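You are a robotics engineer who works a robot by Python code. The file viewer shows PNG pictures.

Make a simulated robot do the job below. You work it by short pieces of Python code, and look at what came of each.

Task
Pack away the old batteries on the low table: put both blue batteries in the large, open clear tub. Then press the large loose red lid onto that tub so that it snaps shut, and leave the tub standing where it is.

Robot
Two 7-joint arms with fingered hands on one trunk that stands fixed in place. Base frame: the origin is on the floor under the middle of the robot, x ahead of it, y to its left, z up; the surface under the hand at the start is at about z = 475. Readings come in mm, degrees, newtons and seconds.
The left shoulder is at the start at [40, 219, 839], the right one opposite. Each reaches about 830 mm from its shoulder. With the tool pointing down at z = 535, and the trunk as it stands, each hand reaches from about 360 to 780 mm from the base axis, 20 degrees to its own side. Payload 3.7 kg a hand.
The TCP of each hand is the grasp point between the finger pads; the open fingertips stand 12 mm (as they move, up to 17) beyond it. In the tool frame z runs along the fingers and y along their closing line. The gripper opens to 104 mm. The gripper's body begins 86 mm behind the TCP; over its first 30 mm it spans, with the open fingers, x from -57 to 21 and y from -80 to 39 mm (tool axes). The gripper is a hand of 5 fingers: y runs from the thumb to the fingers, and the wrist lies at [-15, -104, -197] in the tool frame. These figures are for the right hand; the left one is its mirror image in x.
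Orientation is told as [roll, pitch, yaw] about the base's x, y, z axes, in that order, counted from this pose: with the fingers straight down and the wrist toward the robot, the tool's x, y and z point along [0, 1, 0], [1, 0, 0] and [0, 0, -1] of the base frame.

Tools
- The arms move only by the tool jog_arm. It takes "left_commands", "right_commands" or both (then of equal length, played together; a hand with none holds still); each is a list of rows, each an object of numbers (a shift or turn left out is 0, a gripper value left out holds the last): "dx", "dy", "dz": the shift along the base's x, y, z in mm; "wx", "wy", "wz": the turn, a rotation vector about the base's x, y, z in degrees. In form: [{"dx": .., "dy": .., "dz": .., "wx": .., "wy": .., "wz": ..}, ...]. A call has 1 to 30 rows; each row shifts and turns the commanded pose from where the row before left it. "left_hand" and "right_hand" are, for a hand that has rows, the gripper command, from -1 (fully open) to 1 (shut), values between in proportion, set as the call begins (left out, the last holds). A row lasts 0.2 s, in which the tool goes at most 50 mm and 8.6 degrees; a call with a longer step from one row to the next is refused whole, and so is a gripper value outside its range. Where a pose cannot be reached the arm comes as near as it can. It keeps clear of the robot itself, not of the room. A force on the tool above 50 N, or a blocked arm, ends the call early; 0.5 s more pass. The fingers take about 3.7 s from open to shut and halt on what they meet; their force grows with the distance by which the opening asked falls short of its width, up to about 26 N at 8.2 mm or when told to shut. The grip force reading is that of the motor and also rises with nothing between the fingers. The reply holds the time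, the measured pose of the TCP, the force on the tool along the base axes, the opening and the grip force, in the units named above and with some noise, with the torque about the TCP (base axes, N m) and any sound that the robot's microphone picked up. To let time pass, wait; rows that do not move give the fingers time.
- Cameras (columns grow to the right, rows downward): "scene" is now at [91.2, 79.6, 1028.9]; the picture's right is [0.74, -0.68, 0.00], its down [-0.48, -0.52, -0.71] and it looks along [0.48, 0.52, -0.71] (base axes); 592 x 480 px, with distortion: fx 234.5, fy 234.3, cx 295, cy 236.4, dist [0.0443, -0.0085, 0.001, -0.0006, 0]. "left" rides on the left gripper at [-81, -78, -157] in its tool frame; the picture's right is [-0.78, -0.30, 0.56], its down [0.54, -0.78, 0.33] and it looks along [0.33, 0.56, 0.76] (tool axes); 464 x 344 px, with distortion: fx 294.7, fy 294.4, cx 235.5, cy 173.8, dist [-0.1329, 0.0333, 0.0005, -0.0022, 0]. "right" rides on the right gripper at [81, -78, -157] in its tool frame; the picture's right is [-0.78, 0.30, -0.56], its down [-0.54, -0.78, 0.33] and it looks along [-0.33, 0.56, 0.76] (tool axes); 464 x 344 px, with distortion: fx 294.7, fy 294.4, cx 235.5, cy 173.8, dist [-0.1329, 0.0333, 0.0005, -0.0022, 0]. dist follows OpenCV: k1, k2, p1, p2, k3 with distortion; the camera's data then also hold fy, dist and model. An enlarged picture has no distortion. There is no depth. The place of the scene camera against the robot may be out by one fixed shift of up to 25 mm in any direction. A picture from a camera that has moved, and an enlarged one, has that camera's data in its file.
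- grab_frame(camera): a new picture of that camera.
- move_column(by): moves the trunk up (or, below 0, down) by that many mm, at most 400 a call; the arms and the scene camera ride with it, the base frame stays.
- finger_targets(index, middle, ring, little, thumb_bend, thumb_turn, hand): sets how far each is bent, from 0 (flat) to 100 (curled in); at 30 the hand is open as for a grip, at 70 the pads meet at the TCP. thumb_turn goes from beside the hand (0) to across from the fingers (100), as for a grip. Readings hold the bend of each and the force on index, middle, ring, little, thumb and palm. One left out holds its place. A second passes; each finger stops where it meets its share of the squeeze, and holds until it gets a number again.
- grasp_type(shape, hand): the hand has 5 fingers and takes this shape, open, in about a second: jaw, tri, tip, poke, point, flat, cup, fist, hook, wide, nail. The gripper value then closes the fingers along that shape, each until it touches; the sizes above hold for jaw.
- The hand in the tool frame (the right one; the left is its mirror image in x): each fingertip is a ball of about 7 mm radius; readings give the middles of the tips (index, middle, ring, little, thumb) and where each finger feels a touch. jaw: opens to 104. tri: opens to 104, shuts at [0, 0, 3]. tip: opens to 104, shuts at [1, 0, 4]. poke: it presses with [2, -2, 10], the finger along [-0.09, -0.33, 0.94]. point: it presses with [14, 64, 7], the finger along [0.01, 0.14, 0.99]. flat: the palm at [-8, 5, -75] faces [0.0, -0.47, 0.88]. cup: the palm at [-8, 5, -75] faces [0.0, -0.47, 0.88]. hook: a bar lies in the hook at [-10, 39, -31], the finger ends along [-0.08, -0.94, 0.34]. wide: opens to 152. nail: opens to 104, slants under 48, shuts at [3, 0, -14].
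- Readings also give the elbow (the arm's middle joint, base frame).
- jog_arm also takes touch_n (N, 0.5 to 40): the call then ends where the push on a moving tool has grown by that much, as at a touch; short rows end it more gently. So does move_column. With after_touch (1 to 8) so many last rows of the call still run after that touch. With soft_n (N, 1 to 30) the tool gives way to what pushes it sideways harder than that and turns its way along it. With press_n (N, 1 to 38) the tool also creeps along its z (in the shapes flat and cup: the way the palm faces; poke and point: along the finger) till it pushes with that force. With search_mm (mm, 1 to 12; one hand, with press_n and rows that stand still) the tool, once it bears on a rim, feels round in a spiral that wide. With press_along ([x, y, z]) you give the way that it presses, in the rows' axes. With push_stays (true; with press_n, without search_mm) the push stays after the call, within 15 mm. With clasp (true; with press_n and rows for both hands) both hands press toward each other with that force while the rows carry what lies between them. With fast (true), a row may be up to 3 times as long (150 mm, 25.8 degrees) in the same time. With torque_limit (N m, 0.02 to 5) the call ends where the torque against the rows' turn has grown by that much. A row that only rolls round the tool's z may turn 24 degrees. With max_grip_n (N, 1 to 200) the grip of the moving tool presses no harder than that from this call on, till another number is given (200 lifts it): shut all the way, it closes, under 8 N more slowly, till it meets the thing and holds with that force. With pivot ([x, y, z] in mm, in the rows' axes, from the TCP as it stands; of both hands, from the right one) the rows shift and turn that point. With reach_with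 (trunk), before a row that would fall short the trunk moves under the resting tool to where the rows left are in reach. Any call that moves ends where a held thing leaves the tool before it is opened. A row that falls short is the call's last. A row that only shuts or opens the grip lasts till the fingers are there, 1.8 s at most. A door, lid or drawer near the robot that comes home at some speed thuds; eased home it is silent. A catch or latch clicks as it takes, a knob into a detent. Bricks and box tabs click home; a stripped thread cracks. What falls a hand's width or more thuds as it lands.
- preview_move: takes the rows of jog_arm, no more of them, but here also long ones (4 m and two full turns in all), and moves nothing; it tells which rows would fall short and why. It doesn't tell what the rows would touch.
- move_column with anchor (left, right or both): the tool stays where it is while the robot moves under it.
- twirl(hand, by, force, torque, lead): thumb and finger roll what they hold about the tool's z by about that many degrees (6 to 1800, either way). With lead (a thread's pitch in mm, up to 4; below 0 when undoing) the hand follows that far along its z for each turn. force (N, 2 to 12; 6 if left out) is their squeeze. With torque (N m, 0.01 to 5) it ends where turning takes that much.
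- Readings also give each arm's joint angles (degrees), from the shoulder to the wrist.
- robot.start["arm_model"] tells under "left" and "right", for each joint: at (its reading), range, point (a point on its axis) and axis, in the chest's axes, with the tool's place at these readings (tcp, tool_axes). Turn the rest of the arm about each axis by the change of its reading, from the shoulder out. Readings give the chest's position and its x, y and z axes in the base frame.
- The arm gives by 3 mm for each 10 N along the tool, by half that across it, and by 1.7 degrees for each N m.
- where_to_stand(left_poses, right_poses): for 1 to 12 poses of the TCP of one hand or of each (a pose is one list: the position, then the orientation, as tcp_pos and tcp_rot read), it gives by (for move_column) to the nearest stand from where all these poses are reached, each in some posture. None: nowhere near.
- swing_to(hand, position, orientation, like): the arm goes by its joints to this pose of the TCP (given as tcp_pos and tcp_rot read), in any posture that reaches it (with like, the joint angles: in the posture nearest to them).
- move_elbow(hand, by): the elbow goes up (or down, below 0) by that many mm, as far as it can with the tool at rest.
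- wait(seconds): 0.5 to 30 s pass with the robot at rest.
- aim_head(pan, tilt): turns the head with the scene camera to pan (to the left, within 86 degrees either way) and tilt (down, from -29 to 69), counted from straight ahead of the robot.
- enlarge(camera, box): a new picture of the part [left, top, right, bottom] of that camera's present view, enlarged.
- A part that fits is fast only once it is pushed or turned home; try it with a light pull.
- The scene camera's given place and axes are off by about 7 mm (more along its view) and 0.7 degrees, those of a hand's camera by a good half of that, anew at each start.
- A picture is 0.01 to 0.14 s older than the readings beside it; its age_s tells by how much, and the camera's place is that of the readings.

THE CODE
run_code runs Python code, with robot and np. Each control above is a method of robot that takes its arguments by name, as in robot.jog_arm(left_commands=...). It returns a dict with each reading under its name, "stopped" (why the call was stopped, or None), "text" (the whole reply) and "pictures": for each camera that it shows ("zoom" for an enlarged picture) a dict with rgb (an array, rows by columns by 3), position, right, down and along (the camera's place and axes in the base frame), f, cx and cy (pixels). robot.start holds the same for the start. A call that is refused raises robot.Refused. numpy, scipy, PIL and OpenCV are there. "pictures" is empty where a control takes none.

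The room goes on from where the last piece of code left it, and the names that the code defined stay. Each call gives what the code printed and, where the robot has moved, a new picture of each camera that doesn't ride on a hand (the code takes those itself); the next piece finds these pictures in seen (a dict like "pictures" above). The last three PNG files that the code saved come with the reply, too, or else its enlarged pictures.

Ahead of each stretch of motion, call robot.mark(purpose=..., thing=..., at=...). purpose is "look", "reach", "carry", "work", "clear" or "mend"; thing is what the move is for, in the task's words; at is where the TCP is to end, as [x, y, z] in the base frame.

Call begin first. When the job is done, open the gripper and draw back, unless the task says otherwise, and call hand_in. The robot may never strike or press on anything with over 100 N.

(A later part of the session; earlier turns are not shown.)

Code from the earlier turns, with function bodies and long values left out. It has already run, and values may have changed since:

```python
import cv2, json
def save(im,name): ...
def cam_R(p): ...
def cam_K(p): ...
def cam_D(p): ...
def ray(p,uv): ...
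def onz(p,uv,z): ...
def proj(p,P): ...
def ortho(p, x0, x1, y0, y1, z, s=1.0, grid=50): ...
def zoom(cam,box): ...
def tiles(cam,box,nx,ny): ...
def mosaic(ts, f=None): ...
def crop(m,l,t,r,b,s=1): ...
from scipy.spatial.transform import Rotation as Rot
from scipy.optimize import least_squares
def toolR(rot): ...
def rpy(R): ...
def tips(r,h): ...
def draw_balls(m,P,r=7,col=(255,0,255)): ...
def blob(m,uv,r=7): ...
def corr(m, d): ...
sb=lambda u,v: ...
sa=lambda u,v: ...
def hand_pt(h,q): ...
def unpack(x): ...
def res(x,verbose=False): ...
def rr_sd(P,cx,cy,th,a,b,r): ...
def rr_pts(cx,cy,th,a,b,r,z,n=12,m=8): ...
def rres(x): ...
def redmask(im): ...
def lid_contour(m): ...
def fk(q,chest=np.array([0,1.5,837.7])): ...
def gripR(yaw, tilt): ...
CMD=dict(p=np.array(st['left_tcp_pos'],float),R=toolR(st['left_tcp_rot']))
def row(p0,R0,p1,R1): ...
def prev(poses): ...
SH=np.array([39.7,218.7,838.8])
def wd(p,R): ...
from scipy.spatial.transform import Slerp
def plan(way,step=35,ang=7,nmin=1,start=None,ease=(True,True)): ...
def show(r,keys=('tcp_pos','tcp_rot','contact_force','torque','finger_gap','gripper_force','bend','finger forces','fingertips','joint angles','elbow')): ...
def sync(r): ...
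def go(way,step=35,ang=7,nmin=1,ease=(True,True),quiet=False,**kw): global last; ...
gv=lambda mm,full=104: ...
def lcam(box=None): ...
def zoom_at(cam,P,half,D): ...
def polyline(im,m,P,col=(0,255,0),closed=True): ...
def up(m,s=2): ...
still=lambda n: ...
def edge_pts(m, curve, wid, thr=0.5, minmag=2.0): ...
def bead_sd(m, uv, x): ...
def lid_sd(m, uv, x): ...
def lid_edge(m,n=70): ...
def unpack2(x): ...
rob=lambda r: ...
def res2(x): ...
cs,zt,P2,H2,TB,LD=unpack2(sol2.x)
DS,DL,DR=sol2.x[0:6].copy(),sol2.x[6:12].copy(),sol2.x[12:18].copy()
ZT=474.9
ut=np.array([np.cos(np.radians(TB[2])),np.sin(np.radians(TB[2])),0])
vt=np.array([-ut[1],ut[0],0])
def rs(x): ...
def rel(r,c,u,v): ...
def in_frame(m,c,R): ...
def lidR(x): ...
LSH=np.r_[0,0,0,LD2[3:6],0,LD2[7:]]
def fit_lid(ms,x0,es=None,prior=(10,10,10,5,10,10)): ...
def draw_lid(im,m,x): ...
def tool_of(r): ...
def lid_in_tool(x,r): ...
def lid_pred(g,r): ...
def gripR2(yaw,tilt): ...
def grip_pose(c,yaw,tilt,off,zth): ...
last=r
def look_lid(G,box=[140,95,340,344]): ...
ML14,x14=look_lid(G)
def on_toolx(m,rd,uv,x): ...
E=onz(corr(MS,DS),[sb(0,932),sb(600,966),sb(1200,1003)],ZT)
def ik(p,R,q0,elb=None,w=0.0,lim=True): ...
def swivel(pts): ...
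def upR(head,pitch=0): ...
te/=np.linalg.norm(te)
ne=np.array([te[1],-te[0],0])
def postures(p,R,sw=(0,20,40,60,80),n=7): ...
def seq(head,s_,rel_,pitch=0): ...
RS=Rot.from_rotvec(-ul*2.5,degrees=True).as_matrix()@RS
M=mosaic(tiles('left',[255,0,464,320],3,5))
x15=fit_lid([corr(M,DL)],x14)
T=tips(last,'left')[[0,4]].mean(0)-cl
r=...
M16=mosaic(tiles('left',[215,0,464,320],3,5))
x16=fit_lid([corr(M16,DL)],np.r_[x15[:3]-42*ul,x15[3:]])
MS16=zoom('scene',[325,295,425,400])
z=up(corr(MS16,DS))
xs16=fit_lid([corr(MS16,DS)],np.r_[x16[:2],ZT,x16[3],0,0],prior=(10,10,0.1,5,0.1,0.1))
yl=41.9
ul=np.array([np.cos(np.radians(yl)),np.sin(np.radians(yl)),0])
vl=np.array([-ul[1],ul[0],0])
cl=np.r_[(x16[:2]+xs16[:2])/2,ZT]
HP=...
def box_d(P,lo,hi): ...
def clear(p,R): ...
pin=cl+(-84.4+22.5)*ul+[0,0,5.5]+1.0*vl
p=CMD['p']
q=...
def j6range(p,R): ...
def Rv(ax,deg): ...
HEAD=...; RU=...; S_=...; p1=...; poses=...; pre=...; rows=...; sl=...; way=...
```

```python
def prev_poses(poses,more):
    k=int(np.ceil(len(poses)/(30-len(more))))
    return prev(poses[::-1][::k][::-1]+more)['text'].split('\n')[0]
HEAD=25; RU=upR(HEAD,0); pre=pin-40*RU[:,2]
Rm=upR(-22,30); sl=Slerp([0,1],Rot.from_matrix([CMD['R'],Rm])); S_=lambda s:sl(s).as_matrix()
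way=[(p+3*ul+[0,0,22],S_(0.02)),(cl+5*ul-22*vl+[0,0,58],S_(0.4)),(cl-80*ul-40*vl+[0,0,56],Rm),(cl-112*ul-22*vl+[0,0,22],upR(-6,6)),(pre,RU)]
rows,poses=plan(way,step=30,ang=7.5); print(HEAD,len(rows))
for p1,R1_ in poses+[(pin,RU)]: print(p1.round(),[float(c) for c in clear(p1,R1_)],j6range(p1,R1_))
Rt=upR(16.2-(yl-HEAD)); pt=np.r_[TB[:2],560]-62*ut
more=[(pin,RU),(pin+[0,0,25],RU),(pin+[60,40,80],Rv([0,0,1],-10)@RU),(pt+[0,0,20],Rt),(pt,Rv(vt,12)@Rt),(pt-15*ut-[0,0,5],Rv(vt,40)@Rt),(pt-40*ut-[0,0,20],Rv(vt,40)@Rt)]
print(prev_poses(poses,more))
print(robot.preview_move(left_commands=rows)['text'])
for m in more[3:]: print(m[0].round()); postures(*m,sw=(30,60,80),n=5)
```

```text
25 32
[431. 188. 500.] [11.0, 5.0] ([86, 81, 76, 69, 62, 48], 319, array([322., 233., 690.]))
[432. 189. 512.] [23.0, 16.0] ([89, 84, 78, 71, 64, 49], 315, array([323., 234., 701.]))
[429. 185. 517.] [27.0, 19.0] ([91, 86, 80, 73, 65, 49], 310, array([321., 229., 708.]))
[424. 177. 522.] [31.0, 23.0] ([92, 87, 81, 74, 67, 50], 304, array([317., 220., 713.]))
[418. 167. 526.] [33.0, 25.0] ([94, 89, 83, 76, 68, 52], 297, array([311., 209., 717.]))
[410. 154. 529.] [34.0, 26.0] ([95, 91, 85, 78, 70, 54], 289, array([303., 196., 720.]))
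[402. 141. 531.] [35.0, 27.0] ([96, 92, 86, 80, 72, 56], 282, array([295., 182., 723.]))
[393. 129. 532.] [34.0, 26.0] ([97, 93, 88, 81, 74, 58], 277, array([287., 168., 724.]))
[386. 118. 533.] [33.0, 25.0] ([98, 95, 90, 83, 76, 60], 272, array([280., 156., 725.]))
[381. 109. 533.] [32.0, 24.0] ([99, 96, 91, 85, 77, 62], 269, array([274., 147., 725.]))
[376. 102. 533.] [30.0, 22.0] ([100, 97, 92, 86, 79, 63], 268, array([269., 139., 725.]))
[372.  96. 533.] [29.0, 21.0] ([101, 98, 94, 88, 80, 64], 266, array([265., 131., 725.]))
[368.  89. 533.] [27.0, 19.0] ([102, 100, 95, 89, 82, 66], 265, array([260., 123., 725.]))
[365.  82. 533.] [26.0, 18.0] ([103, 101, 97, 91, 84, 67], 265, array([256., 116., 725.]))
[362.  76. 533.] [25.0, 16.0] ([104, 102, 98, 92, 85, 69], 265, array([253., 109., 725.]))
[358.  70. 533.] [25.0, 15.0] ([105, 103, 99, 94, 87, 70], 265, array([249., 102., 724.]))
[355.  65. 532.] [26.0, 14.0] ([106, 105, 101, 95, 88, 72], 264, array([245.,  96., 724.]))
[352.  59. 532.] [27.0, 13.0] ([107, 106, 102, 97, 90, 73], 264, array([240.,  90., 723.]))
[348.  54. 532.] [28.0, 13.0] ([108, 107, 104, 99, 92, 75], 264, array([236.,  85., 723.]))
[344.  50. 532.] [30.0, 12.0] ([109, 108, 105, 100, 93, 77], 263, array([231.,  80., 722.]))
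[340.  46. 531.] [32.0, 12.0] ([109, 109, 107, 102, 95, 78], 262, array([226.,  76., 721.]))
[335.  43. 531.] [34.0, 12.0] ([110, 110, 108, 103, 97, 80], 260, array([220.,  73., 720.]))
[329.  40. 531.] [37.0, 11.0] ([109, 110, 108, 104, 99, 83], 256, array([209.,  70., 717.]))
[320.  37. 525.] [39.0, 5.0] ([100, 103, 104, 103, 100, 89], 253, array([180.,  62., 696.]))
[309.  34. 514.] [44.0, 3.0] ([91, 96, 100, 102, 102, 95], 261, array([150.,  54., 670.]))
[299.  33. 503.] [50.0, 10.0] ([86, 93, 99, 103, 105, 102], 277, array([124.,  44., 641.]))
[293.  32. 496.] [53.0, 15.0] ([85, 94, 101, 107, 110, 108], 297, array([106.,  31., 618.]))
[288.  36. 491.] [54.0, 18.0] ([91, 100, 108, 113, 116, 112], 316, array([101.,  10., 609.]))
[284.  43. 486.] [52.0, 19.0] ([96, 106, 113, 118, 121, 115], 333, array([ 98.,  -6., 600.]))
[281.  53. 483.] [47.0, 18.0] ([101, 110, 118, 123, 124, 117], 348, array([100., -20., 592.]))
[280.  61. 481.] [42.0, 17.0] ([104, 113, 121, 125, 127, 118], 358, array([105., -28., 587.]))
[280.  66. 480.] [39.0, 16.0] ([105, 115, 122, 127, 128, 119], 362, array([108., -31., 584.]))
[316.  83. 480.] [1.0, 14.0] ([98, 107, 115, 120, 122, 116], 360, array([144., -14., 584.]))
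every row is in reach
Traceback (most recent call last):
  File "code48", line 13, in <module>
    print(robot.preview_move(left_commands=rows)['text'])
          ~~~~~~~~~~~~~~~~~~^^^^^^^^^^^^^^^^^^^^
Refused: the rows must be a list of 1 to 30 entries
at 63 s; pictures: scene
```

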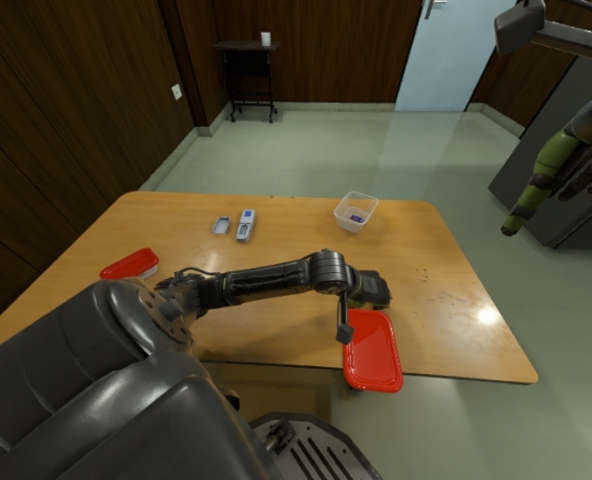

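```python
HEAD=24; RU=upR(HEAD,0); pin=cl+(-84.4+21.5)*ul+[0,0,5.5]+1.0*vl; Rpre=upR(19,0); pre=pin-40*ul
Rm=upR(-16,32); sl=Slerp([0,1],Rot.from_matrix([CMD['R'],Rm])); S_=lambda s:sl(s).as_matrix()
way=[(p+3*ul+[0,0,22],S_(0.02)),(cl+0*ul-22*vl+[0,0,60],S_(0.4)),(cl-90*ul-38*vl+[0,0,60],Rm),(cl-118*ul-24*vl+[0,0,28],upR(-2,8)),(pre,Rpre)]
rows,poses=plan(way,step=32,ang=7.8); print(len(rows),min(clear(*q)[1] for q in poses[1:]))
Rt=upR(16.2-(yl-HEAD))
more=[(pin,RU),(pin+[0,0,25],RU),(pin+[60,40,80],Rv([0,0,1],-10)@RU),(pt+[0,0,20],Rt),(pt,Rv(vt,12)@Rt),(pt-15*ut-[0,0,5],Rv(vt,40)@Rt),(pt-40*ut-[0,0,20],Rv(vt,40)@Rt)]
t1=prev_poses(poses,more); t2=robot.preview_move(left_commands=rows)['text']; print(t1,'|',t2)
if 'every row' in t1 and 'every row' in t2:
    robot.mark(purpose='reach',thing='large red lid',at=[float(v) for v in pin])
    r=go(way,step=32,ang=7.8,left_hand=gv(34,152),max_grip_n=200); rel(last,cl,ul,vl)
    save(up(lcam())['rgb'],'a.png')
    save(up(zoom('scene',[290,295,470,470]))['rgb'],'b.png')
```

```text
29 14.0
left hand would fall short: row 13, 14, 15, 16, 17 (row 13: the arm would meet the robot's body; short by 15.0 mm and 9.0 degrees; another posture of the arm reaches the last pose; with reach_with the robot looks for a place from which the rows are in reach) | left hand would fall short: row 24, 25, 26, 27, 28, 29 (row 24: the arm would meet the robot's body; short by 4.0 mm and 2.0 degrees; another posture of the arm reaches the last pose; with reach_with the robot looks for a place from which the rows are in reach)
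left fingertips at the last pose, as now bent (base frame): [[287.0, 63.0, 449.0], [292.0, 47.0, 449.0], [294.0, 30.0, 449.0], [287.0, 12.0, 447.0], [288.0, 55.0, 507.0]]
at 63 s; pictures: scene
```

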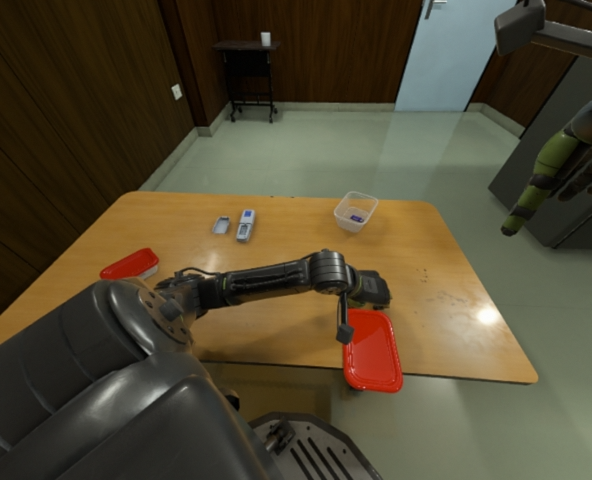

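```python
def mkway(hm,pm,h4,p4,hpre,sh=np.zeros(3)):
    Rm=upR(hm,pm); sl=Slerp([0,1],Rot.from_matrix([CMD['R'],Rm])); S_=lambda s:sl(s).as_matrix()
    return [(p+3*ul+[0,0,22],S_(0.02)),(cl+0*ul-18*vl+[0,0,55],S_(0.42)),(cl-84*ul-26*vl+[0,0,50]+sh,Rm),(cl-110*ul-14*vl+[0,0,12]+sh,upR(h4,p4)),(pin-38*ul+sh,upR(hpre,1))]
for cfg in ((-20,40,-4,18,19),(-20,40,0,16,21),(-15,40,4,16,22),(-25,38,-8,16,18),(-10,40,8,16,24)):
    way=mkway(*cfg); rows,poses=plan(way,step=32,ang=7.8)
    print(cfg,len(rows),min(clear(*q)[1] for q in poses[1:]),[j6range(*q) for q in way[2:]])
    for sh in (np.zeros(3),np.array([-8,0,8.]),np.array([-15,0,15.])):
        rows,poses=plan(mkway(*cfg,sh=sh),step=32,ang=7.8); print('    ',sh,prev_poses(poses,more)[:130])
```

```text
(-20, 40, -4, 18, 19) 30 3.0 [([123, 122, 118, 111, 103, 82], 271, array([234.,  63., 731.])), ([94, 100, 104, 106, 106, 99], 281, array([134.,  35., 647.])), ([100, 110, 117, 122, 124, 117], 353, array([107., -21., 588.]))]
     [0. 0. 0.] every row is in reach
     [-8.  0.  8.] left hand would fall short: row 13, 14, 15, 16, 17 (row 13: the arm would meet the robot's body; short by 9.0 mm and 8.0 degrees; 
     [-15.   0.  15.] left hand would fall short: row 13, 14, 15, 16, 17, 18 (row 13: the arm would meet the robot's body; short by 13.0 mm and 11.0 deg
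(-20, 40, 0, 16, 21) 30 3.0 [([123, 122, 118, 111, 103, 82], 271, array([234.,  63., 731.])), ([95, 101, 106, 109, 109, 102], 291, array([130.,  25., 641.])), ([102, 111, 119, 123, 125, 117], 358, array([110., -27., 588.]))]
     [0. 0. 0.] every row is in reach
     [-8.  0.  8.] left hand would fall short: row 13, 14, 15, 16, 17 (row 13: the arm would meet the robot's body; short by 11.0 mm and 9.0 degrees;
     [-15.   0.  15.] left hand would fall short: row 13, 14, 15, 16, 17, 18 (row 13: the arm would meet the robot's body; short by 14.0 mm and 11.0 deg
(-15, 40, 4, 16, 22) 29 5.0 [([123, 123, 119, 113, 104, 83], 274, array([233.,  55., 731.])), ([98, 104, 109, 112, 111, 103], 299, array([131.,  13., 641.])), ([103, 112, 119, 124, 125, 117], 360, array([112., -30., 588.]))]
     [0. 0. 0.] every row is in reach
     [-8.  0.  8.] left hand would fall short: row 13, 14, 15 (row 13: the arm would meet the robot's body; short by 9.0 mm and 6.0 degrees; another 
     [-15.   0.  15.] left hand would fall short: row 13, 14, 15, 16, 17 (row 13: the arm would meet the robot's body; short by 13.0 mm and 9.0 degrees;
(-25, 38, -8, 16, 18) 31 3.0 [([120, 119, 115, 109, 101, 80], 263, array([229.,  73., 728.])), ([89, 95, 100, 102, 103, 98], 276, array([129.,  47., 641.])), ([100, 109, 117, 122, 124, 117], 351, array([106., -18., 588.]))]
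     [0. 0. 0.] every row is in reach
     [-8.  0.  8.] left hand would fall short: row 14, 15, 16, 17, 18, 19 (row 14: the arm would meet the robot's body; short by 12.0 mm and 12.0 deg
     [-15.   0.  15.] left hand would fall short: row 14, 15, 16, 17, 18, 19 (row 14: the arm would meet the robot's body; short by 15.0 mm and 15.0 deg
(-10, 40, 8, 16, 24) 28 6.0 [([123, 123, 120, 114, 105, 84], 279, array([232.,  48., 731.])), ([100, 107, 112, 114, 113, 104], 307, array([133.,   2., 641.])), ([104, 113, 120, 125, 126, 117], 365, array([115., -36., 588.]))]
     [0. 0. 0.] every row is in reach
     [-8.  0.  8.] left hand would fall short: row 12, 13, 14 (row 12: the arm would meet the robot's body; short by 5.0 mm and 3.0 degrees; another 
     [-15.   0.  15.] left hand would fall short: row 12, 13, 14, 15, 16 (row 12: the arm would meet the robot's body; short by 10.0 mm and 6.0 degrees;
at 63 s; pictures: scene
```

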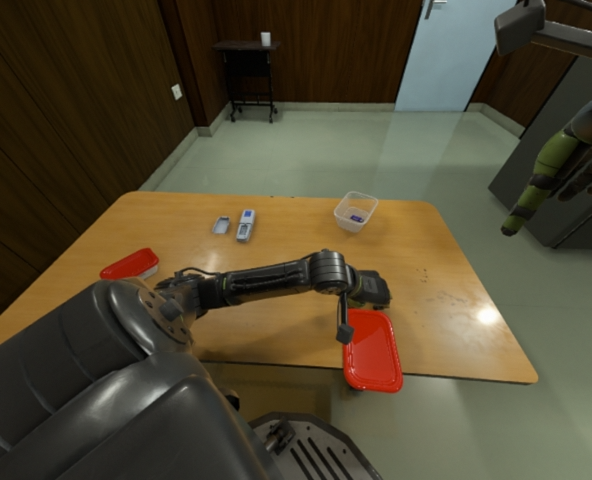

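```python
robot.mark(purpose='reach',thing='large red lid',at=[float(v) for v in pin])
r=robot.move_column(by=55); last=r; show(r); sync(last)
CH=np.array(r['chest position'],float); SH=np.array([39.7,218.7,838.8])+[0,0,CH[2]-837.9]
fk.__defaults__=(np.array([0,1.5,CH[2]]),)
MS17=zoom('scene',[320,305,420,410])
xs17=fit_lid([corr(MS17,DS)],xs16,prior=(10,10,0.1,5,0.1,0.1)); print(xs17.round(2),(xs17[:3]-E[1])@ne)
M17=mosaic(tiles('left',[215,60,464,344],3,4)); x17=fit_lid([corr(M17,DL)],xs17); print(x17.round(2))
yl=xs17[3]; ul=np.array([np.cos(np.radians(yl)),np.sin(np.radians(yl)),0]); vl=np.array([-ul[1],ul[0],0]); cl=np.r_[(x17[:2]+xs17[:2])/2,ZT]
p=CMD['p']
HEAD=yl-13; RU=upR(HEAD,0); pin=cl+(-84.4+22)*ul+[0,0,5.5]+1.0*vl
Rt=upR(16.2-(yl-HEAD))
more=[(pin,RU),(pin+[0,0,25],RU),(pin+[60,40,80],Rv([0,0,1],-10)@RU),(pt+[0,0,20],Rt),(pt,Rv(vt,12)@Rt),(pt-15*ut-[0,0,5],Rv(vt,40)@Rt),(pt-40*ut-[0,0,20],Rv(vt,40)@Rt)]
def mkway(hm,pm,h4,p4,hpre,sh=np.zeros(3)):
    Rm=upR(hm,pm); sl=Slerp([0,1],Rot.from_matrix([CMD['R'],Rm])); S_=lambda s:sl(s).as_matrix()
    return [(cl-92*ul-26*vl+[0,0,60]+sh,Rm),(cl-116*ul-12*vl+[0,0,26]+sh,upR(h4,p4)),(pin-42*ul+sh,upR(hpre,0))]
for cfg in ((-15,35,5,12,HEAD-5),(-5,35,12,12,HEAD-3),(5,35,18,12,HEAD)):
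    way=mkway(*cfg); rows,poses=plan(way,step=32,ang=7.5)
    print(cfg,len(rows),min(clear(*q)[1] for q in poses[1:]),[j6range(*q) for q in way])
    for sh in (np.zeros(3),np.array([-15,0,15.])):
        rows,poses=plan(mkway(*cfg,sh=sh),step=32,ang=7.5); print('    ',sh,prev_poses(poses,more)[:130])
```

```text
t 63.9 stopped: None
   left_tcp_pos: [427.2, 186.9, 538.8]
   left_tcp_rot: [14.4, -2.6, -40.2]
   left_contact_force: [0.7, -0.2, -0.3]
   left_torque: [-0.02, -0.02, 0.02]
   left_finger_gap: 43.3
   left_gripper_force: 0.1
   left_shape: wide
   left_bend: [54.0, 54.0, 54.0, 53.0, 54.0, 100.0]
   left_finger forces: [0.0, 0.1, 0.1, 0.1, 0.0, 0.1]
   left_fingertips: [[-6.3, 28.8, 3.4], [10.6, 28.7, 3.8], [27.3, 28.9, -1.0], [41.4, 31.4, -12.2], [0.3, -28.8, 2.7]]
   left_joint angles: [10.9, 40.5, -28.1, 123.7, 28.3, -68.5, -0.5]
   left_elbow: [104.8, 415.3, 652.5]
   chest position: [1.0, 1.0, 892.5]
n [235] [275] rms 0.17 sd [0.05 0.03 0.09 0.05 0.06 0.08]
[359.21 117.33 474.88  42.8   -0.02  -0.05] 39.12571579057983
n [230] [257] rms 0.09 sd [0.22 0.23 0.27 0.15 0.24 0.31]
[358.2  117.39 476.71  42.99   0.09   0.04]
(-15, 35, 5, 12, np.float64(24.798225673368492)) 30 16.0 [([107, 108, 106, 102, 97, 81], 287, array([207.,  48., 733.])), ([91, 98, 104, 108, 109, 103], 340, array([113.,  -0., 644.])), ([99, 108, 114, 118, 119, 112], 414, array([109., -49., 584.]))]
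     [0. 0. 0.] every row is in reach
     [-15.   0.  15.] every row is in reach
(-5, 35, 12, 12, np.float64(26.798225673368492)) 28 17.0 [([109, 111, 110, 106, 100, 84], 298, array([206.,  30., 733.])), ([96, 103, 109, 112, 112, 104], 354, array([118., -21., 644.])), ([101, 109, 115, 119, 120, 112], 419, array([112., -55., 584.]))]
     [0. 0. 0.] every row is in reach
     [-15.   0.  15.] every row is in reach
(5, 35, 18, 12, np.float64(29.798225673368492)) 26 18.0 [([111, 113, 113, 109, 104, 87], 311, array([209.,  12., 733.])), ([100, 107, 113, 115, 114, 105], 367, array([124., -37., 644.])), ([102, 111, 117, 120, 120, 112], 425, array([118., -64., 584.]))]
     [0. 0. 0.] every row is in reach
     [-15.   0.  15.] every row is in reach
at 64 s; pictures: scene, 574_zoom.png, 575_zoom.png, 576_zoom.png
```

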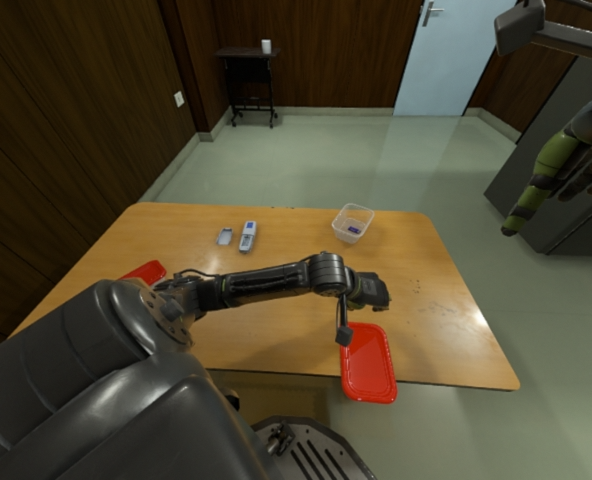

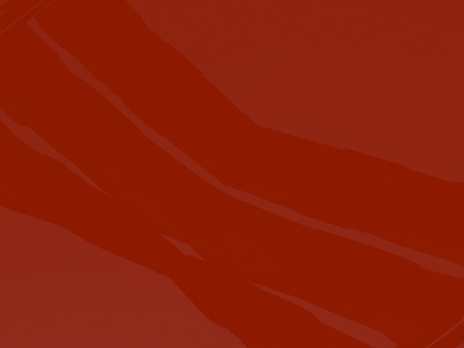

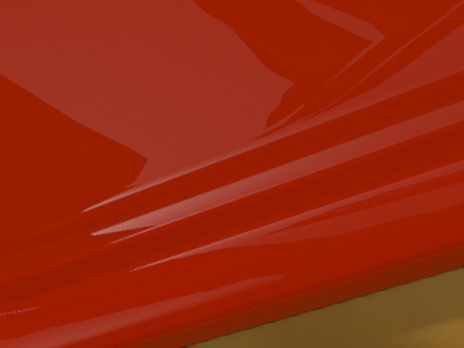

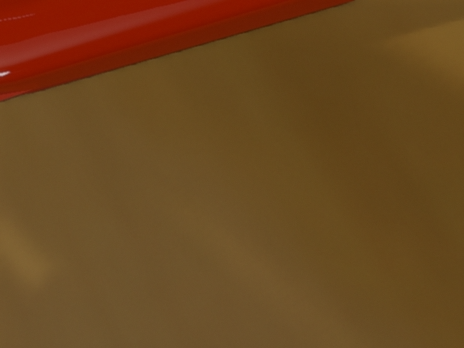

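```python
way=mkway(-10,35,9,12,HEAD-4); rows,poses=plan(way,step=32,ang=7.5)
t2=robot.preview_move(left_commands=rows)['text']; print(len(rows),t2)
if 'every row' in t2:
    robot.mark(purpose='reach',thing='large red lid',at=[float(v) for v in pin])
    r=go(way,step=32,ang=7.5,left_hand=gv(34,152),max_grip_n=200); rel(last,cl,ul,vl)
    print(CMD['p'],Rot.from_matrix(toolR(r['left_tcp_rot'])@CMD['R'].T).as_rotvec(degrees=True))
    save(up(lcam())['rgb'],'a.png')
    save(up(zoom('scene',[290,305,470,480]))['rgb'],'b.png')
```

```text
29 every row is in reach
left fingertips at the last pose, as now bent (base frame): [[283.0, 54.0, 452.0], [291.0, 39.0, 452.0], [294.0, 23.0, 452.0], [290.0, 4.0, 450.0], [285.0, 48.0, 510.0]]
t 70.1 stopped: None
   left_tcp_pos: [283.1, 47.3, 481.3]
   left_tcp_rot: [-130.2, 89.6, 75.1]
   left_contact_force: [0.3, 0.8, 0.5]
   left_torque: [0.0, -0.01, -0.01]
   left_finger_gap: 34.9
   left_gripper_force: 0.0
   left_shape: wide
   left_bend: [57.0, 57.0, 57.0, 57.0, 57.0, 100.0]
   left_finger forces: [0.1, 0.0, 0.0, 0.0, 0.0, 0.0]
   left_fingertips: [[-5.7, 23.8, 4.3], [10.5, 23.7, 4.2], [28.0, 24.5, -0.1], [41.9, 26.9, -12.0], [-0.8, -24.4, 3.2]]
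   left_joint angles: [15.9, 7.7, -93.1, 101.8, -34.9, -115.3, -74.1]
   left_elbow: [127.6, 242.2, 591.8]
   left joints allow a turn about the tool's z of: [40.0, -180.0]
   chest position: [0.5, -1.0, 892.9]
[[ -97.1    4.2  -17.3]
 [-102.1  -11.2  -17.3]
 [-111.4  -26.6  -18.2]
 [-127.   -36.3  -20.8]
 [ -99.9   -0.3   30.8]]
[281.42216439  47.15949333 480.4       ] [ 0.38699518 -0.10117181 -0.49822365]
at 70 s; pictures: scene, a.png, b.png
```

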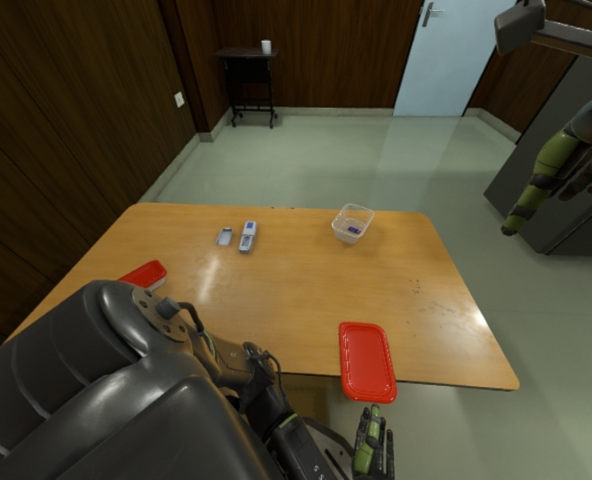

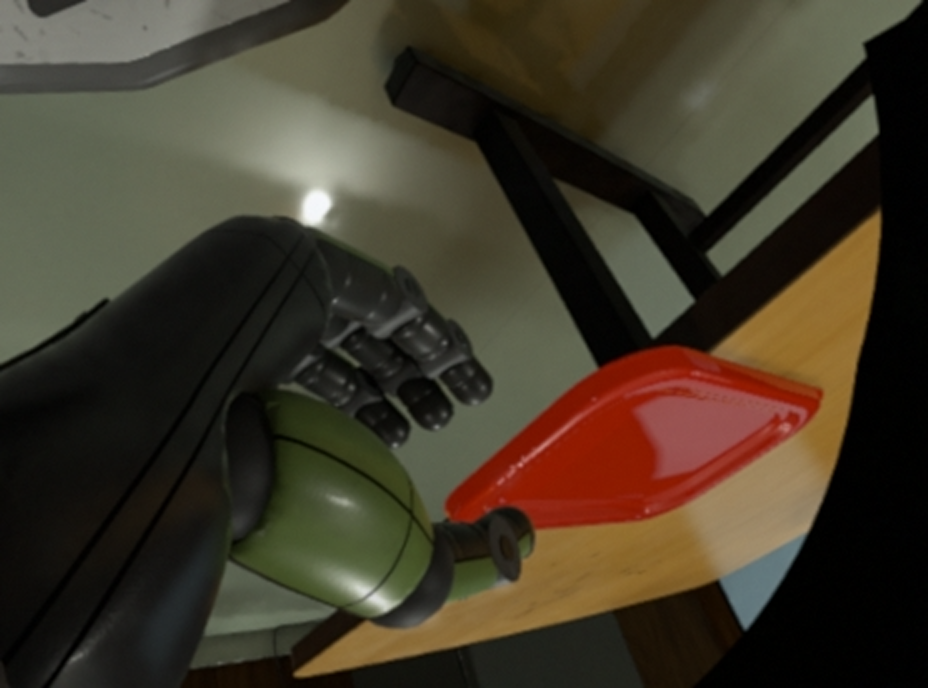

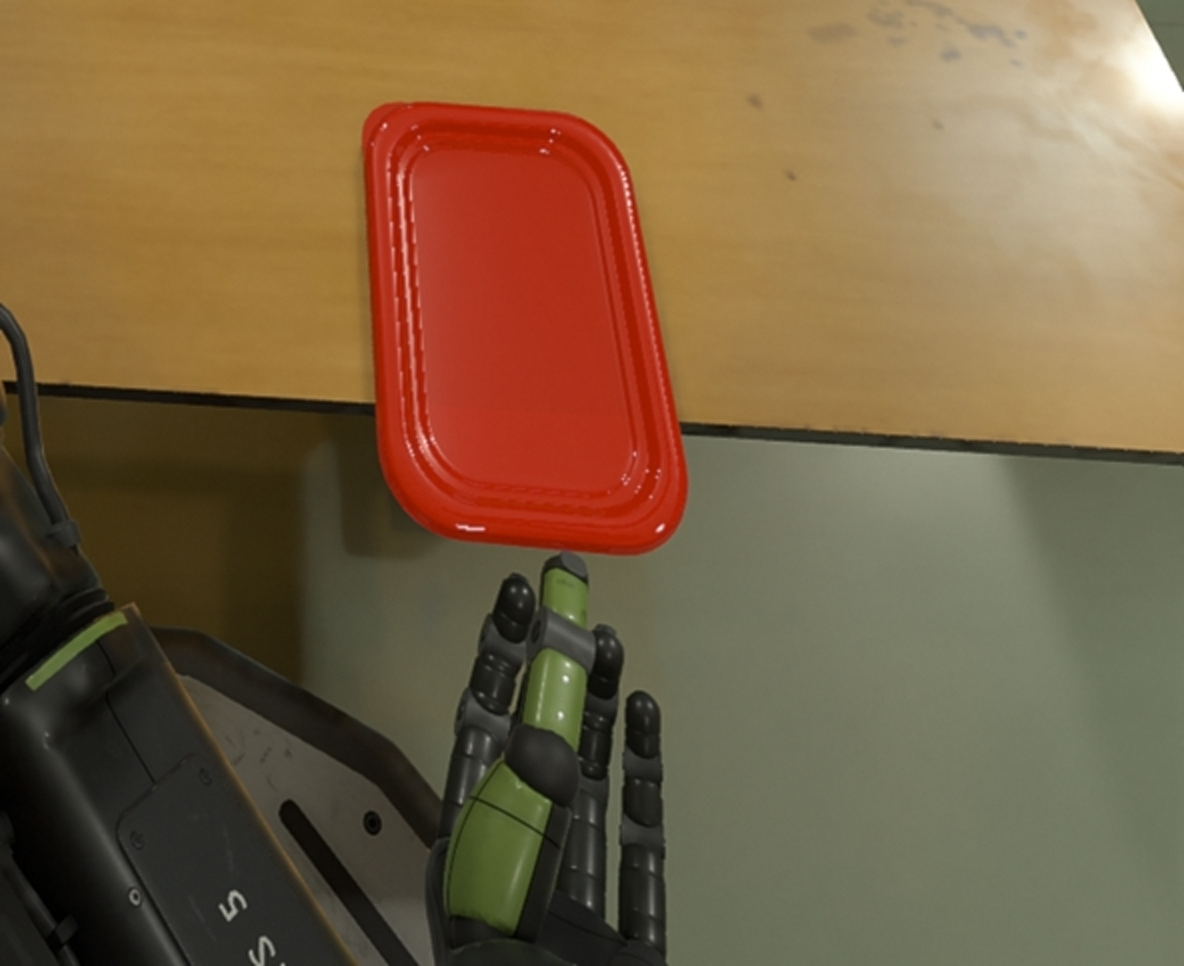

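```python
M18=mosaic(tiles('left',[170,140,430,300],4,3)); rd18=last
x18=fit_lid([corr(M18,DL)],xs17); print(x18.round(2))
sync(last)
pin=cl+(-84.4+23)*ul+[0,0,5.0]+2.0*vl
r=go([(pin,RU)],step=12,quiet=True); print(r['stopped'],r['left_contact_force'],r['left_finger forces'],r['left_joint angles']); rel(last,cl,ul,vl)
T=tips(last,'left')[4]-cl
if not r['stopped'] and max(r['left_finger forces'])<0.5 and abs(T@ul+58.4)<3.5:
    r=robot.jog_arm(left_commands=still(1),left_hand=1,max_grip_n=16); last=r; show(r); rel(last,cl,ul,vl)
M19=mosaic(tiles('left',[160,140,430,300],4,3)); rd19=last
x19=fit_lid([corr(M19,DL)],xs17); print(x19.round(2))
z=corr(M19,DL); im=np.clip(255*(z['rgb']/255.)**0.8,0,255).astype(np.uint8); draw_lid(im,z,x19); save(im,'a.png')
MS19=zoom('scene',[310,305,440,430]); z=up(corr(MS19,DS)); draw_lid(z['rgb'],z,x19); save(z['rgb'],'b.png')
```

```text
n [234] [269] rms 0.14 sd [0.24 0.09 0.1  0.08 0.03 0.05]
[356.94 115.94 474.39  42.78   0.02  -0.09]
None [-1.0, 0.0, 0.3] [0.0, 0.0, 0.1, 0.0, 0.1, 0.1] [9.6, 9.9, -79.8, 102.4, -40.7, -108.8, -80.7]
[[-57.7   6.6 -18.7]
 [-61.5  -9.2 -18.6]
 [-69.6 -25.3 -19.4]
 [-84.4 -36.1 -21.6]
 [-59.6   2.1  29.5]]
t 74.1 stopped: None
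   left_tcp_pos: [311.3, 75.9, 479.2]
   left_tcp_rot: [54.7, 89.6, -95.1]
   left_contact_force: [0.5, 0.1, 1.3]
   left_mean force: [0.17, 0.08, 0.48]
   left_torque: [0.15, 0.09, 0.02]
   left_finger_gap: 0.0
   left_gripper_force: 16.2
   left_shape: wide
   left_bend: [71.0, 71.0, 71.0, 71.0, 70.0, 100.0]
   left_finger forces: [6.8, 3.2, 2.8, 1.1, 15.8, 0.1]
   left_fingertips: [[-5.6, 4.7, 4.2], [10.1, 4.4, 2.7], [26.8, 4.0, 0.6], [43.0, 3.0, -12.1], [-0.1, -8.1, 2.7]]
   left_touch: [[-4.4, 1.5, 3.7], [10.1, 0.0, 3.5], [27.4, -1.7, 0.2], [40.8, -2.0, -11.6], [-0.1, -2.7, 1.7]]
   left_joint angles: [9.6, 9.8, -79.8, 102.2, -40.8, -108.8, -80.4]
   left_elbow: [96.3, 254.3, 583.7]
   left joints allow a turn about the tool's z of: [40.0, -180.0]
   chest position: [0.5, -0.9, 893.0]
[[-57.7   6.3  -0.4]
 [-62.5  -8.7  -0.1]
 [-68.2 -24.5   0.5]
 [-84.2 -37.6   1.6]
 [-60.3   1.3  12.4]]
touch [-58.4   5.3   2.8]
touch [-61.7  -8.8   4.3]
touch [-68.7 -25.    6.2]
touch [-83.2 -35.5   6.6]
touch [-61.3   1.5   7. ]
n [118] [269] rms 0.14 sd [1.81 0.9  0.99 0.22 0.33 0.26]
[355.73 114.82 482.95  42.45  -2.57  -5.81]
at 74 s; pictures: scene, a.png, b.png
```

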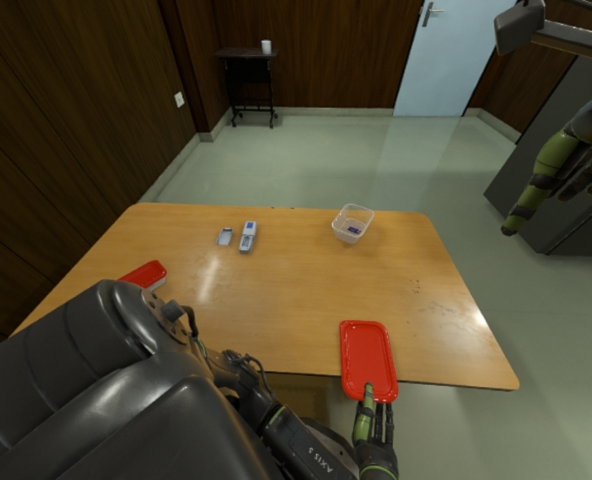

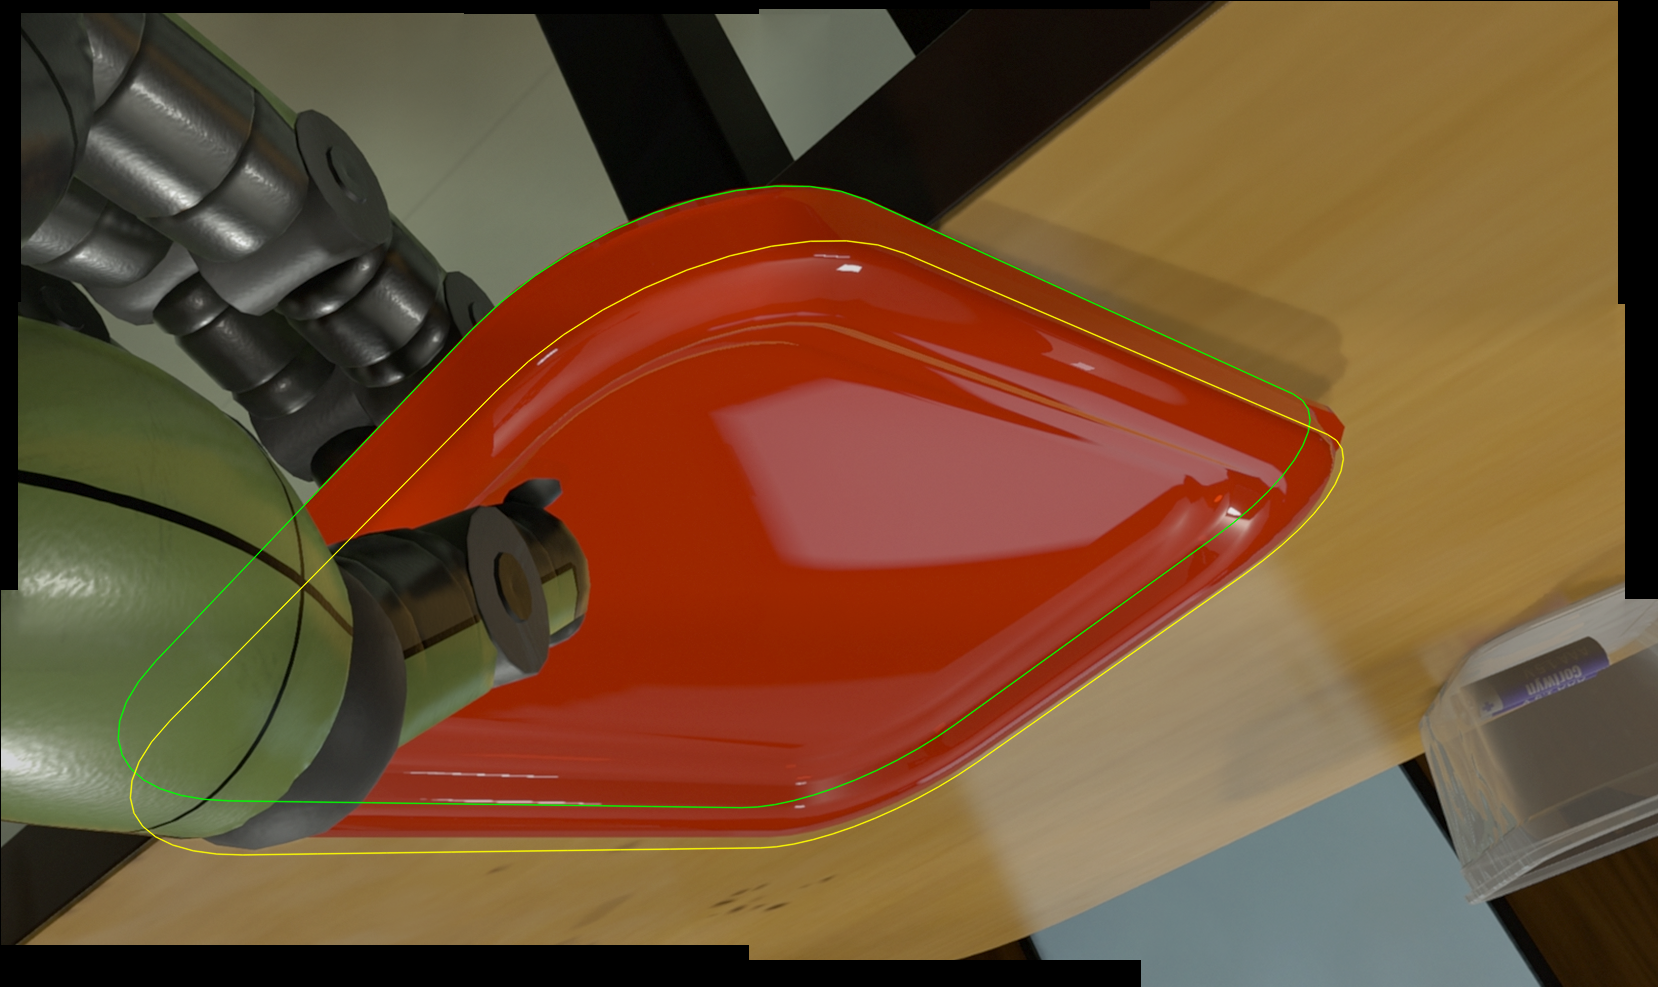

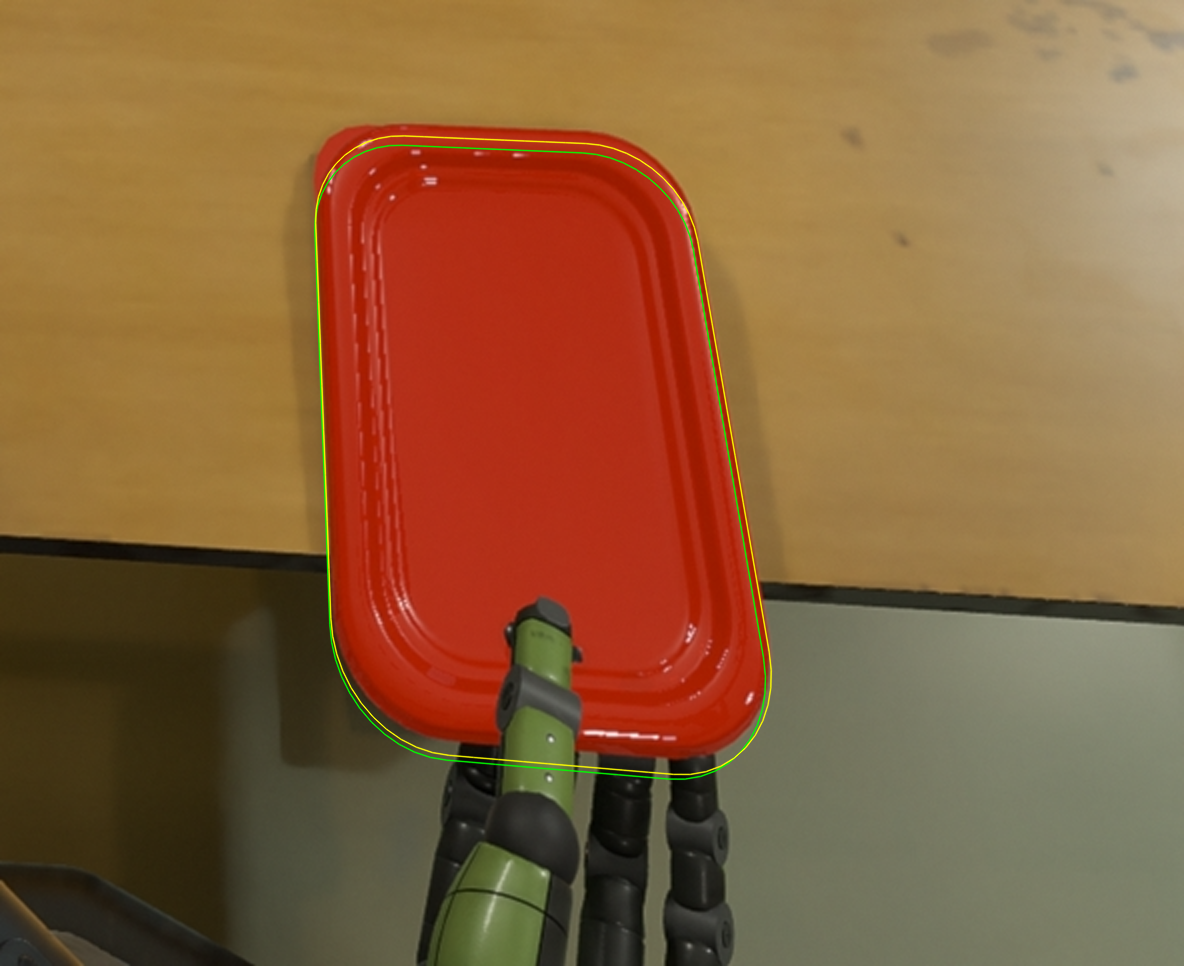

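```python
def fit_lid_multi(ms,x0,tsig=3.0):
    # one pose for the first camera; the others may be shifted a little
    es=[lid_edge(m,250) for m in ms]; n=len(ms); x=np.r_[x0,np.zeros(3*(n-1))]
    off=lambda y,i: np.zeros(3) if i==0 else y[3+3*i:6+3*i]
    for thr,sg in ((6,1.5),(2,0.5),(0.8,0.3)):
        sel=[e[np.abs(lid_sd(in_frame(m,x[:3]+off(x,i),lidR(x)),e,LSH))<thr] for i,(m,e) in enumerate(zip(ms,es))]
        f=lambda y:np.concatenate([rob(lid_sd(in_frame(m,y[:3]+off(y,i),lidR(y)),e,LSH)/sg) for i,(m,e) in enumerate(zip(ms,sel)) if len(e)]+[(y[:6]-x0)/10,y[6:]/tsig])
        s=least_squares(f,x); x=s.x
    print('n',[len(e) for e in sel],'sd',np.sqrt(np.diag(np.linalg.inv(s.jac.T@s.jac))).round(2))
    return x
xx=fit_lid_multi([corr(M19,DL),corr(MS19,DS)],x19); print(xx.round(2))
G=lid_in_tool(xx[:6],last); print(G[0])
def tool_for(c,Rl):
    R=Rl@G[1].T; return c-R@G[0],R
ZR=TB[6]+TB[7]; ct=np.r_[TB[:2],ZR]
def lid_at(pitch,over,lift,dv=0,dyaw=0):
    Rl=lidR([0,0,0,TB[2]+dyaw,pitch,0]); h=ct+(TB[3]+over)*ut+dv*vt+[0,0,lift]
    return h-Rl@np.array([TB[3],0,6.0]),Rl
place=tool_for(*lid_at(13,2.5,0)); print(place[0])
sync(last)
robot.mark(purpose='carry',thing='large red lid',at=[float(v) for v in place[0]])
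r=go([(CMD['p']+[0,0,25]+4*ul,CMD['R'])],step=10,ease=(True,False))
M20=mosaic(tiles('left',[160,140,430,300],4,3)); rd20=last
x20=fit_lid([corr(M20,DL)],lid_pred(G,last)); print(x20.round(2),lid_pred(lid_in_tool(x19,rd19),last).round(2))
print('mask change',(redmask(M20['rgb'])!=redmask(M19['rgb'])).sum(),redmask(M20['rgb']).sum())
im=M20['rgb'].copy(); cv2.polylines(im,[lid_contour(M19).astype(np.int32)],True,(0,255,0),1); save(im,'a.png')
```

```text
n [196, 208] sd [0.27 0.11 0.11 0.04 0.04 0.07 0.26 0.11 0.21]
[357.06 115.56 482.08  42.61  -2.83  -5.41   3.23   1.79  -0.28]
[-11.23535891  -3.18900799  59.48822434]
[633.24945042 400.1692834  559.75378366]
t 75.1 stopped: None
   left_tcp_pos: [312.9, 80.3, 503.4]
   left_tcp_rot: [48.5, 89.5, -101.2]
   left_contact_force: [-0.6, -0.2, 0.2]
   left_torque: [-0.04, 0.01, -0.01]
   left_finger_gap: 0.0
   left_gripper_force: 16.1
   left_shape: wide
   left_bend: [69.0, 71.0, 71.0, 72.0, 71.0, 100.0]
   left_finger forces: [9.4, 3.3, 1.7, 0.0, 14.5, 0.0]
   left_fingertips: [[-5.4, 7.2, 4.8], [10.1, 4.4, 2.7], [27.1, 2.9, -0.5], [43.2, 2.1, -13.3], [-0.6, -6.9, 2.7]]
   left_touch: [[-6.8, 2.2, 4.1], [8.2, 0.4, 4.0], [26.6, -3.3, -0.8], -, [-0.2, -2.2, 2.7]]
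   left_joint angles: [5.0, 8.8, -73.7, 107.0, -46.4, -107.8, -88.3]
   left_elbow: [75.0, 250.4, 581.1]
   left joints allow a turn about the tool's z of: [40.0, -190.0]
   chest position: [0.5, -0.9, 893.1]
n [188] [262] rms 0.14 sd [0.23 0.1  0.1  0.08 0.04 0.08]
[360.81 117.59 504.75  41.88  -3.21 -10.83] [357.27 119.3  507.04  42.55  -2.46  -5.84]
mask change 120195 448356
at 75 s; pictures: scene, a.png
```

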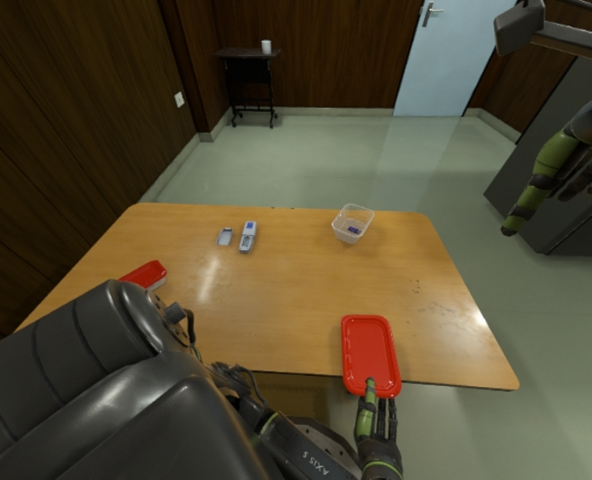

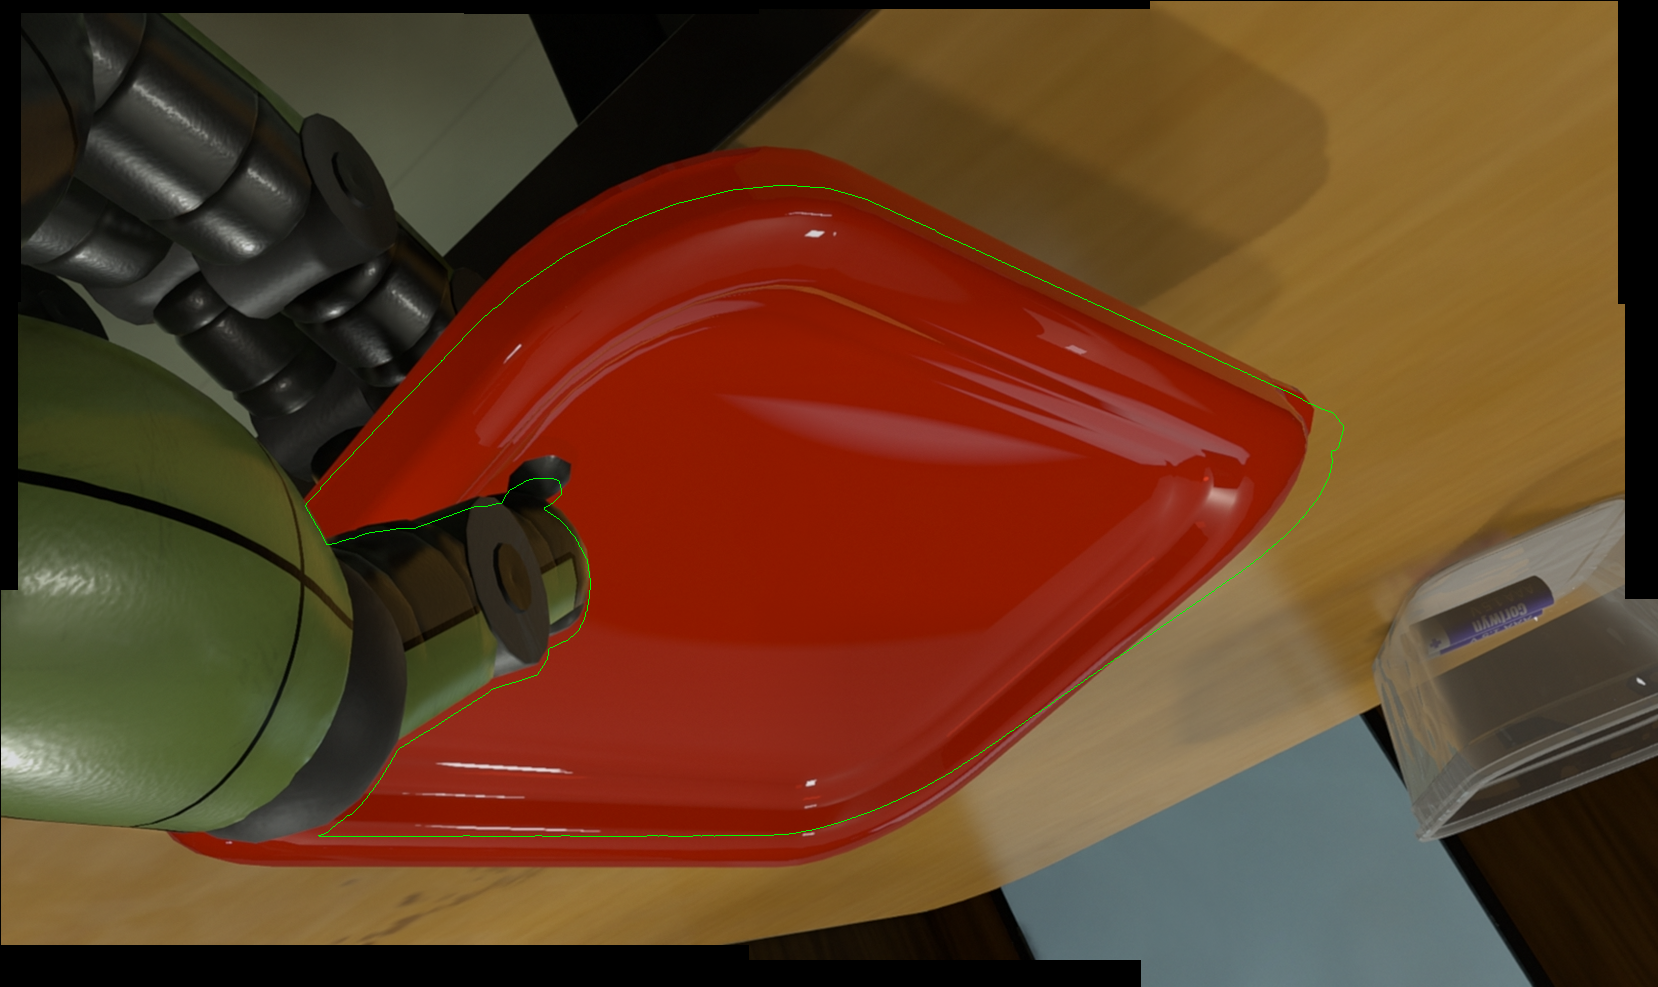

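```python
MS20=zoom('scene',[310,295,440,420])
xx=fit_lid_multi([corr(M20,DL),corr(MS20,DS)],x20); print(xx.round(2))
G=lid_in_tool(xx[:6],last); print(G[0])
sync(last)
place=tool_for(*lid_at(13,2.5,0)); hover=tool_for(*lid_at(9,3,20)); c_h=lid_at(9,3,20)[0]
c_0=xx[:3]
w1=tool_for(np.r_[(c_0+0.2*(c_h-c_0))[:2]+[10,-10],545],lidR([0,0,0,34,-1,-6]))
w2=tool_for(np.r_[(c_0+0.6*(c_h-c_0))[:2]+[10,-10],578],lidR([0,0,0,23,2,-1]))
way=[w1,w2,hover]; rows,poses=plan(way,step=30,ang=5); print(len(rows))
rel1=(place[0]-15*ut-[0,0,5],Rv(vt,25)@place[1]); rel2=(place[0]-40*ut-[0,0,25],Rv(vt,25)@place[1])
t1=prev_poses(poses,[place,rel1,rel2]); print(t1)
for w in way: print(j6range(*w))
if 'every row' in t1:
    r=go(way,step=30,ang=5)
    save(up(lcam())['rgb'],'a.png')
    MS21=zoom('scene',[315,185,395,255]); save(up(MS21)['rgb'],'b.png')
    MR21=zoom('right',[0,0,170,128]); save(up(MR21)['rgb'],'c.png')
```

```text
n [186, 212] sd [0.22 0.09 0.09 0.05 0.04 0.07 0.22 0.1  0.21]
[360.92 117.67 504.69  42.02  -3.22 -10.87   2.35   1.82   0.54]
[-8.03159058 -1.69297223 60.30586066]
18
every row is in reach
([87, 95, 102, 108, 110, 107], 340, array([217.,  43., 661.]))
([73, 77, 79, 80, 79, 75], 352, array([339., 199., 708.]))
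([70, 68, 66, 62, 57, 45], 484, array([470., 359., 720.]))
t 79.7 stopped: None
   left_tcp_pos: [631.8, 400.8, 574.5]
   left_tcp_rot: [-28.5, 73.7, 155.3]
   left_contact_force: [0.5, -0.4, -0.5]
   left_torque: [0.02, 0.04, 0.01]
   left_finger_gap: 0.0
   left_gripper_force: 15.9
   left_shape: wide
   left_bend: [70.0, 71.0, 71.0, 72.0, 70.0, 100.0]
   left_finger forces: [10.2, 3.6, 1.6, 0.1, 15.3, 0.0]
   left_fingertips: [[-7.2, 5.6, 4.0], [10.1, 4.4, 2.7], [27.1, 2.9, -0.5], [43.2, 2.1, -13.3], [0.2, -6.8, 2.4]]
   left_touch: [[-6.9, 1.3, 2.7], [10.2, 0.4, 1.9], [26.7, -1.9, -1.1], -, [0.1, -1.8, 2.0]]
   left_joint angles: [37.4, 47.4, -40.0, 83.8, 33.3, -59.5, -153.0]
   left_elbow: [188.2, 442.4, 723.7]
   left joints allow a turn about the tool's z of: [150.0, -240.0]
   chest position: [1.8, 2.3, 893.2]
at 80 s; pictures: scene, a.png, b.png, c.png
```

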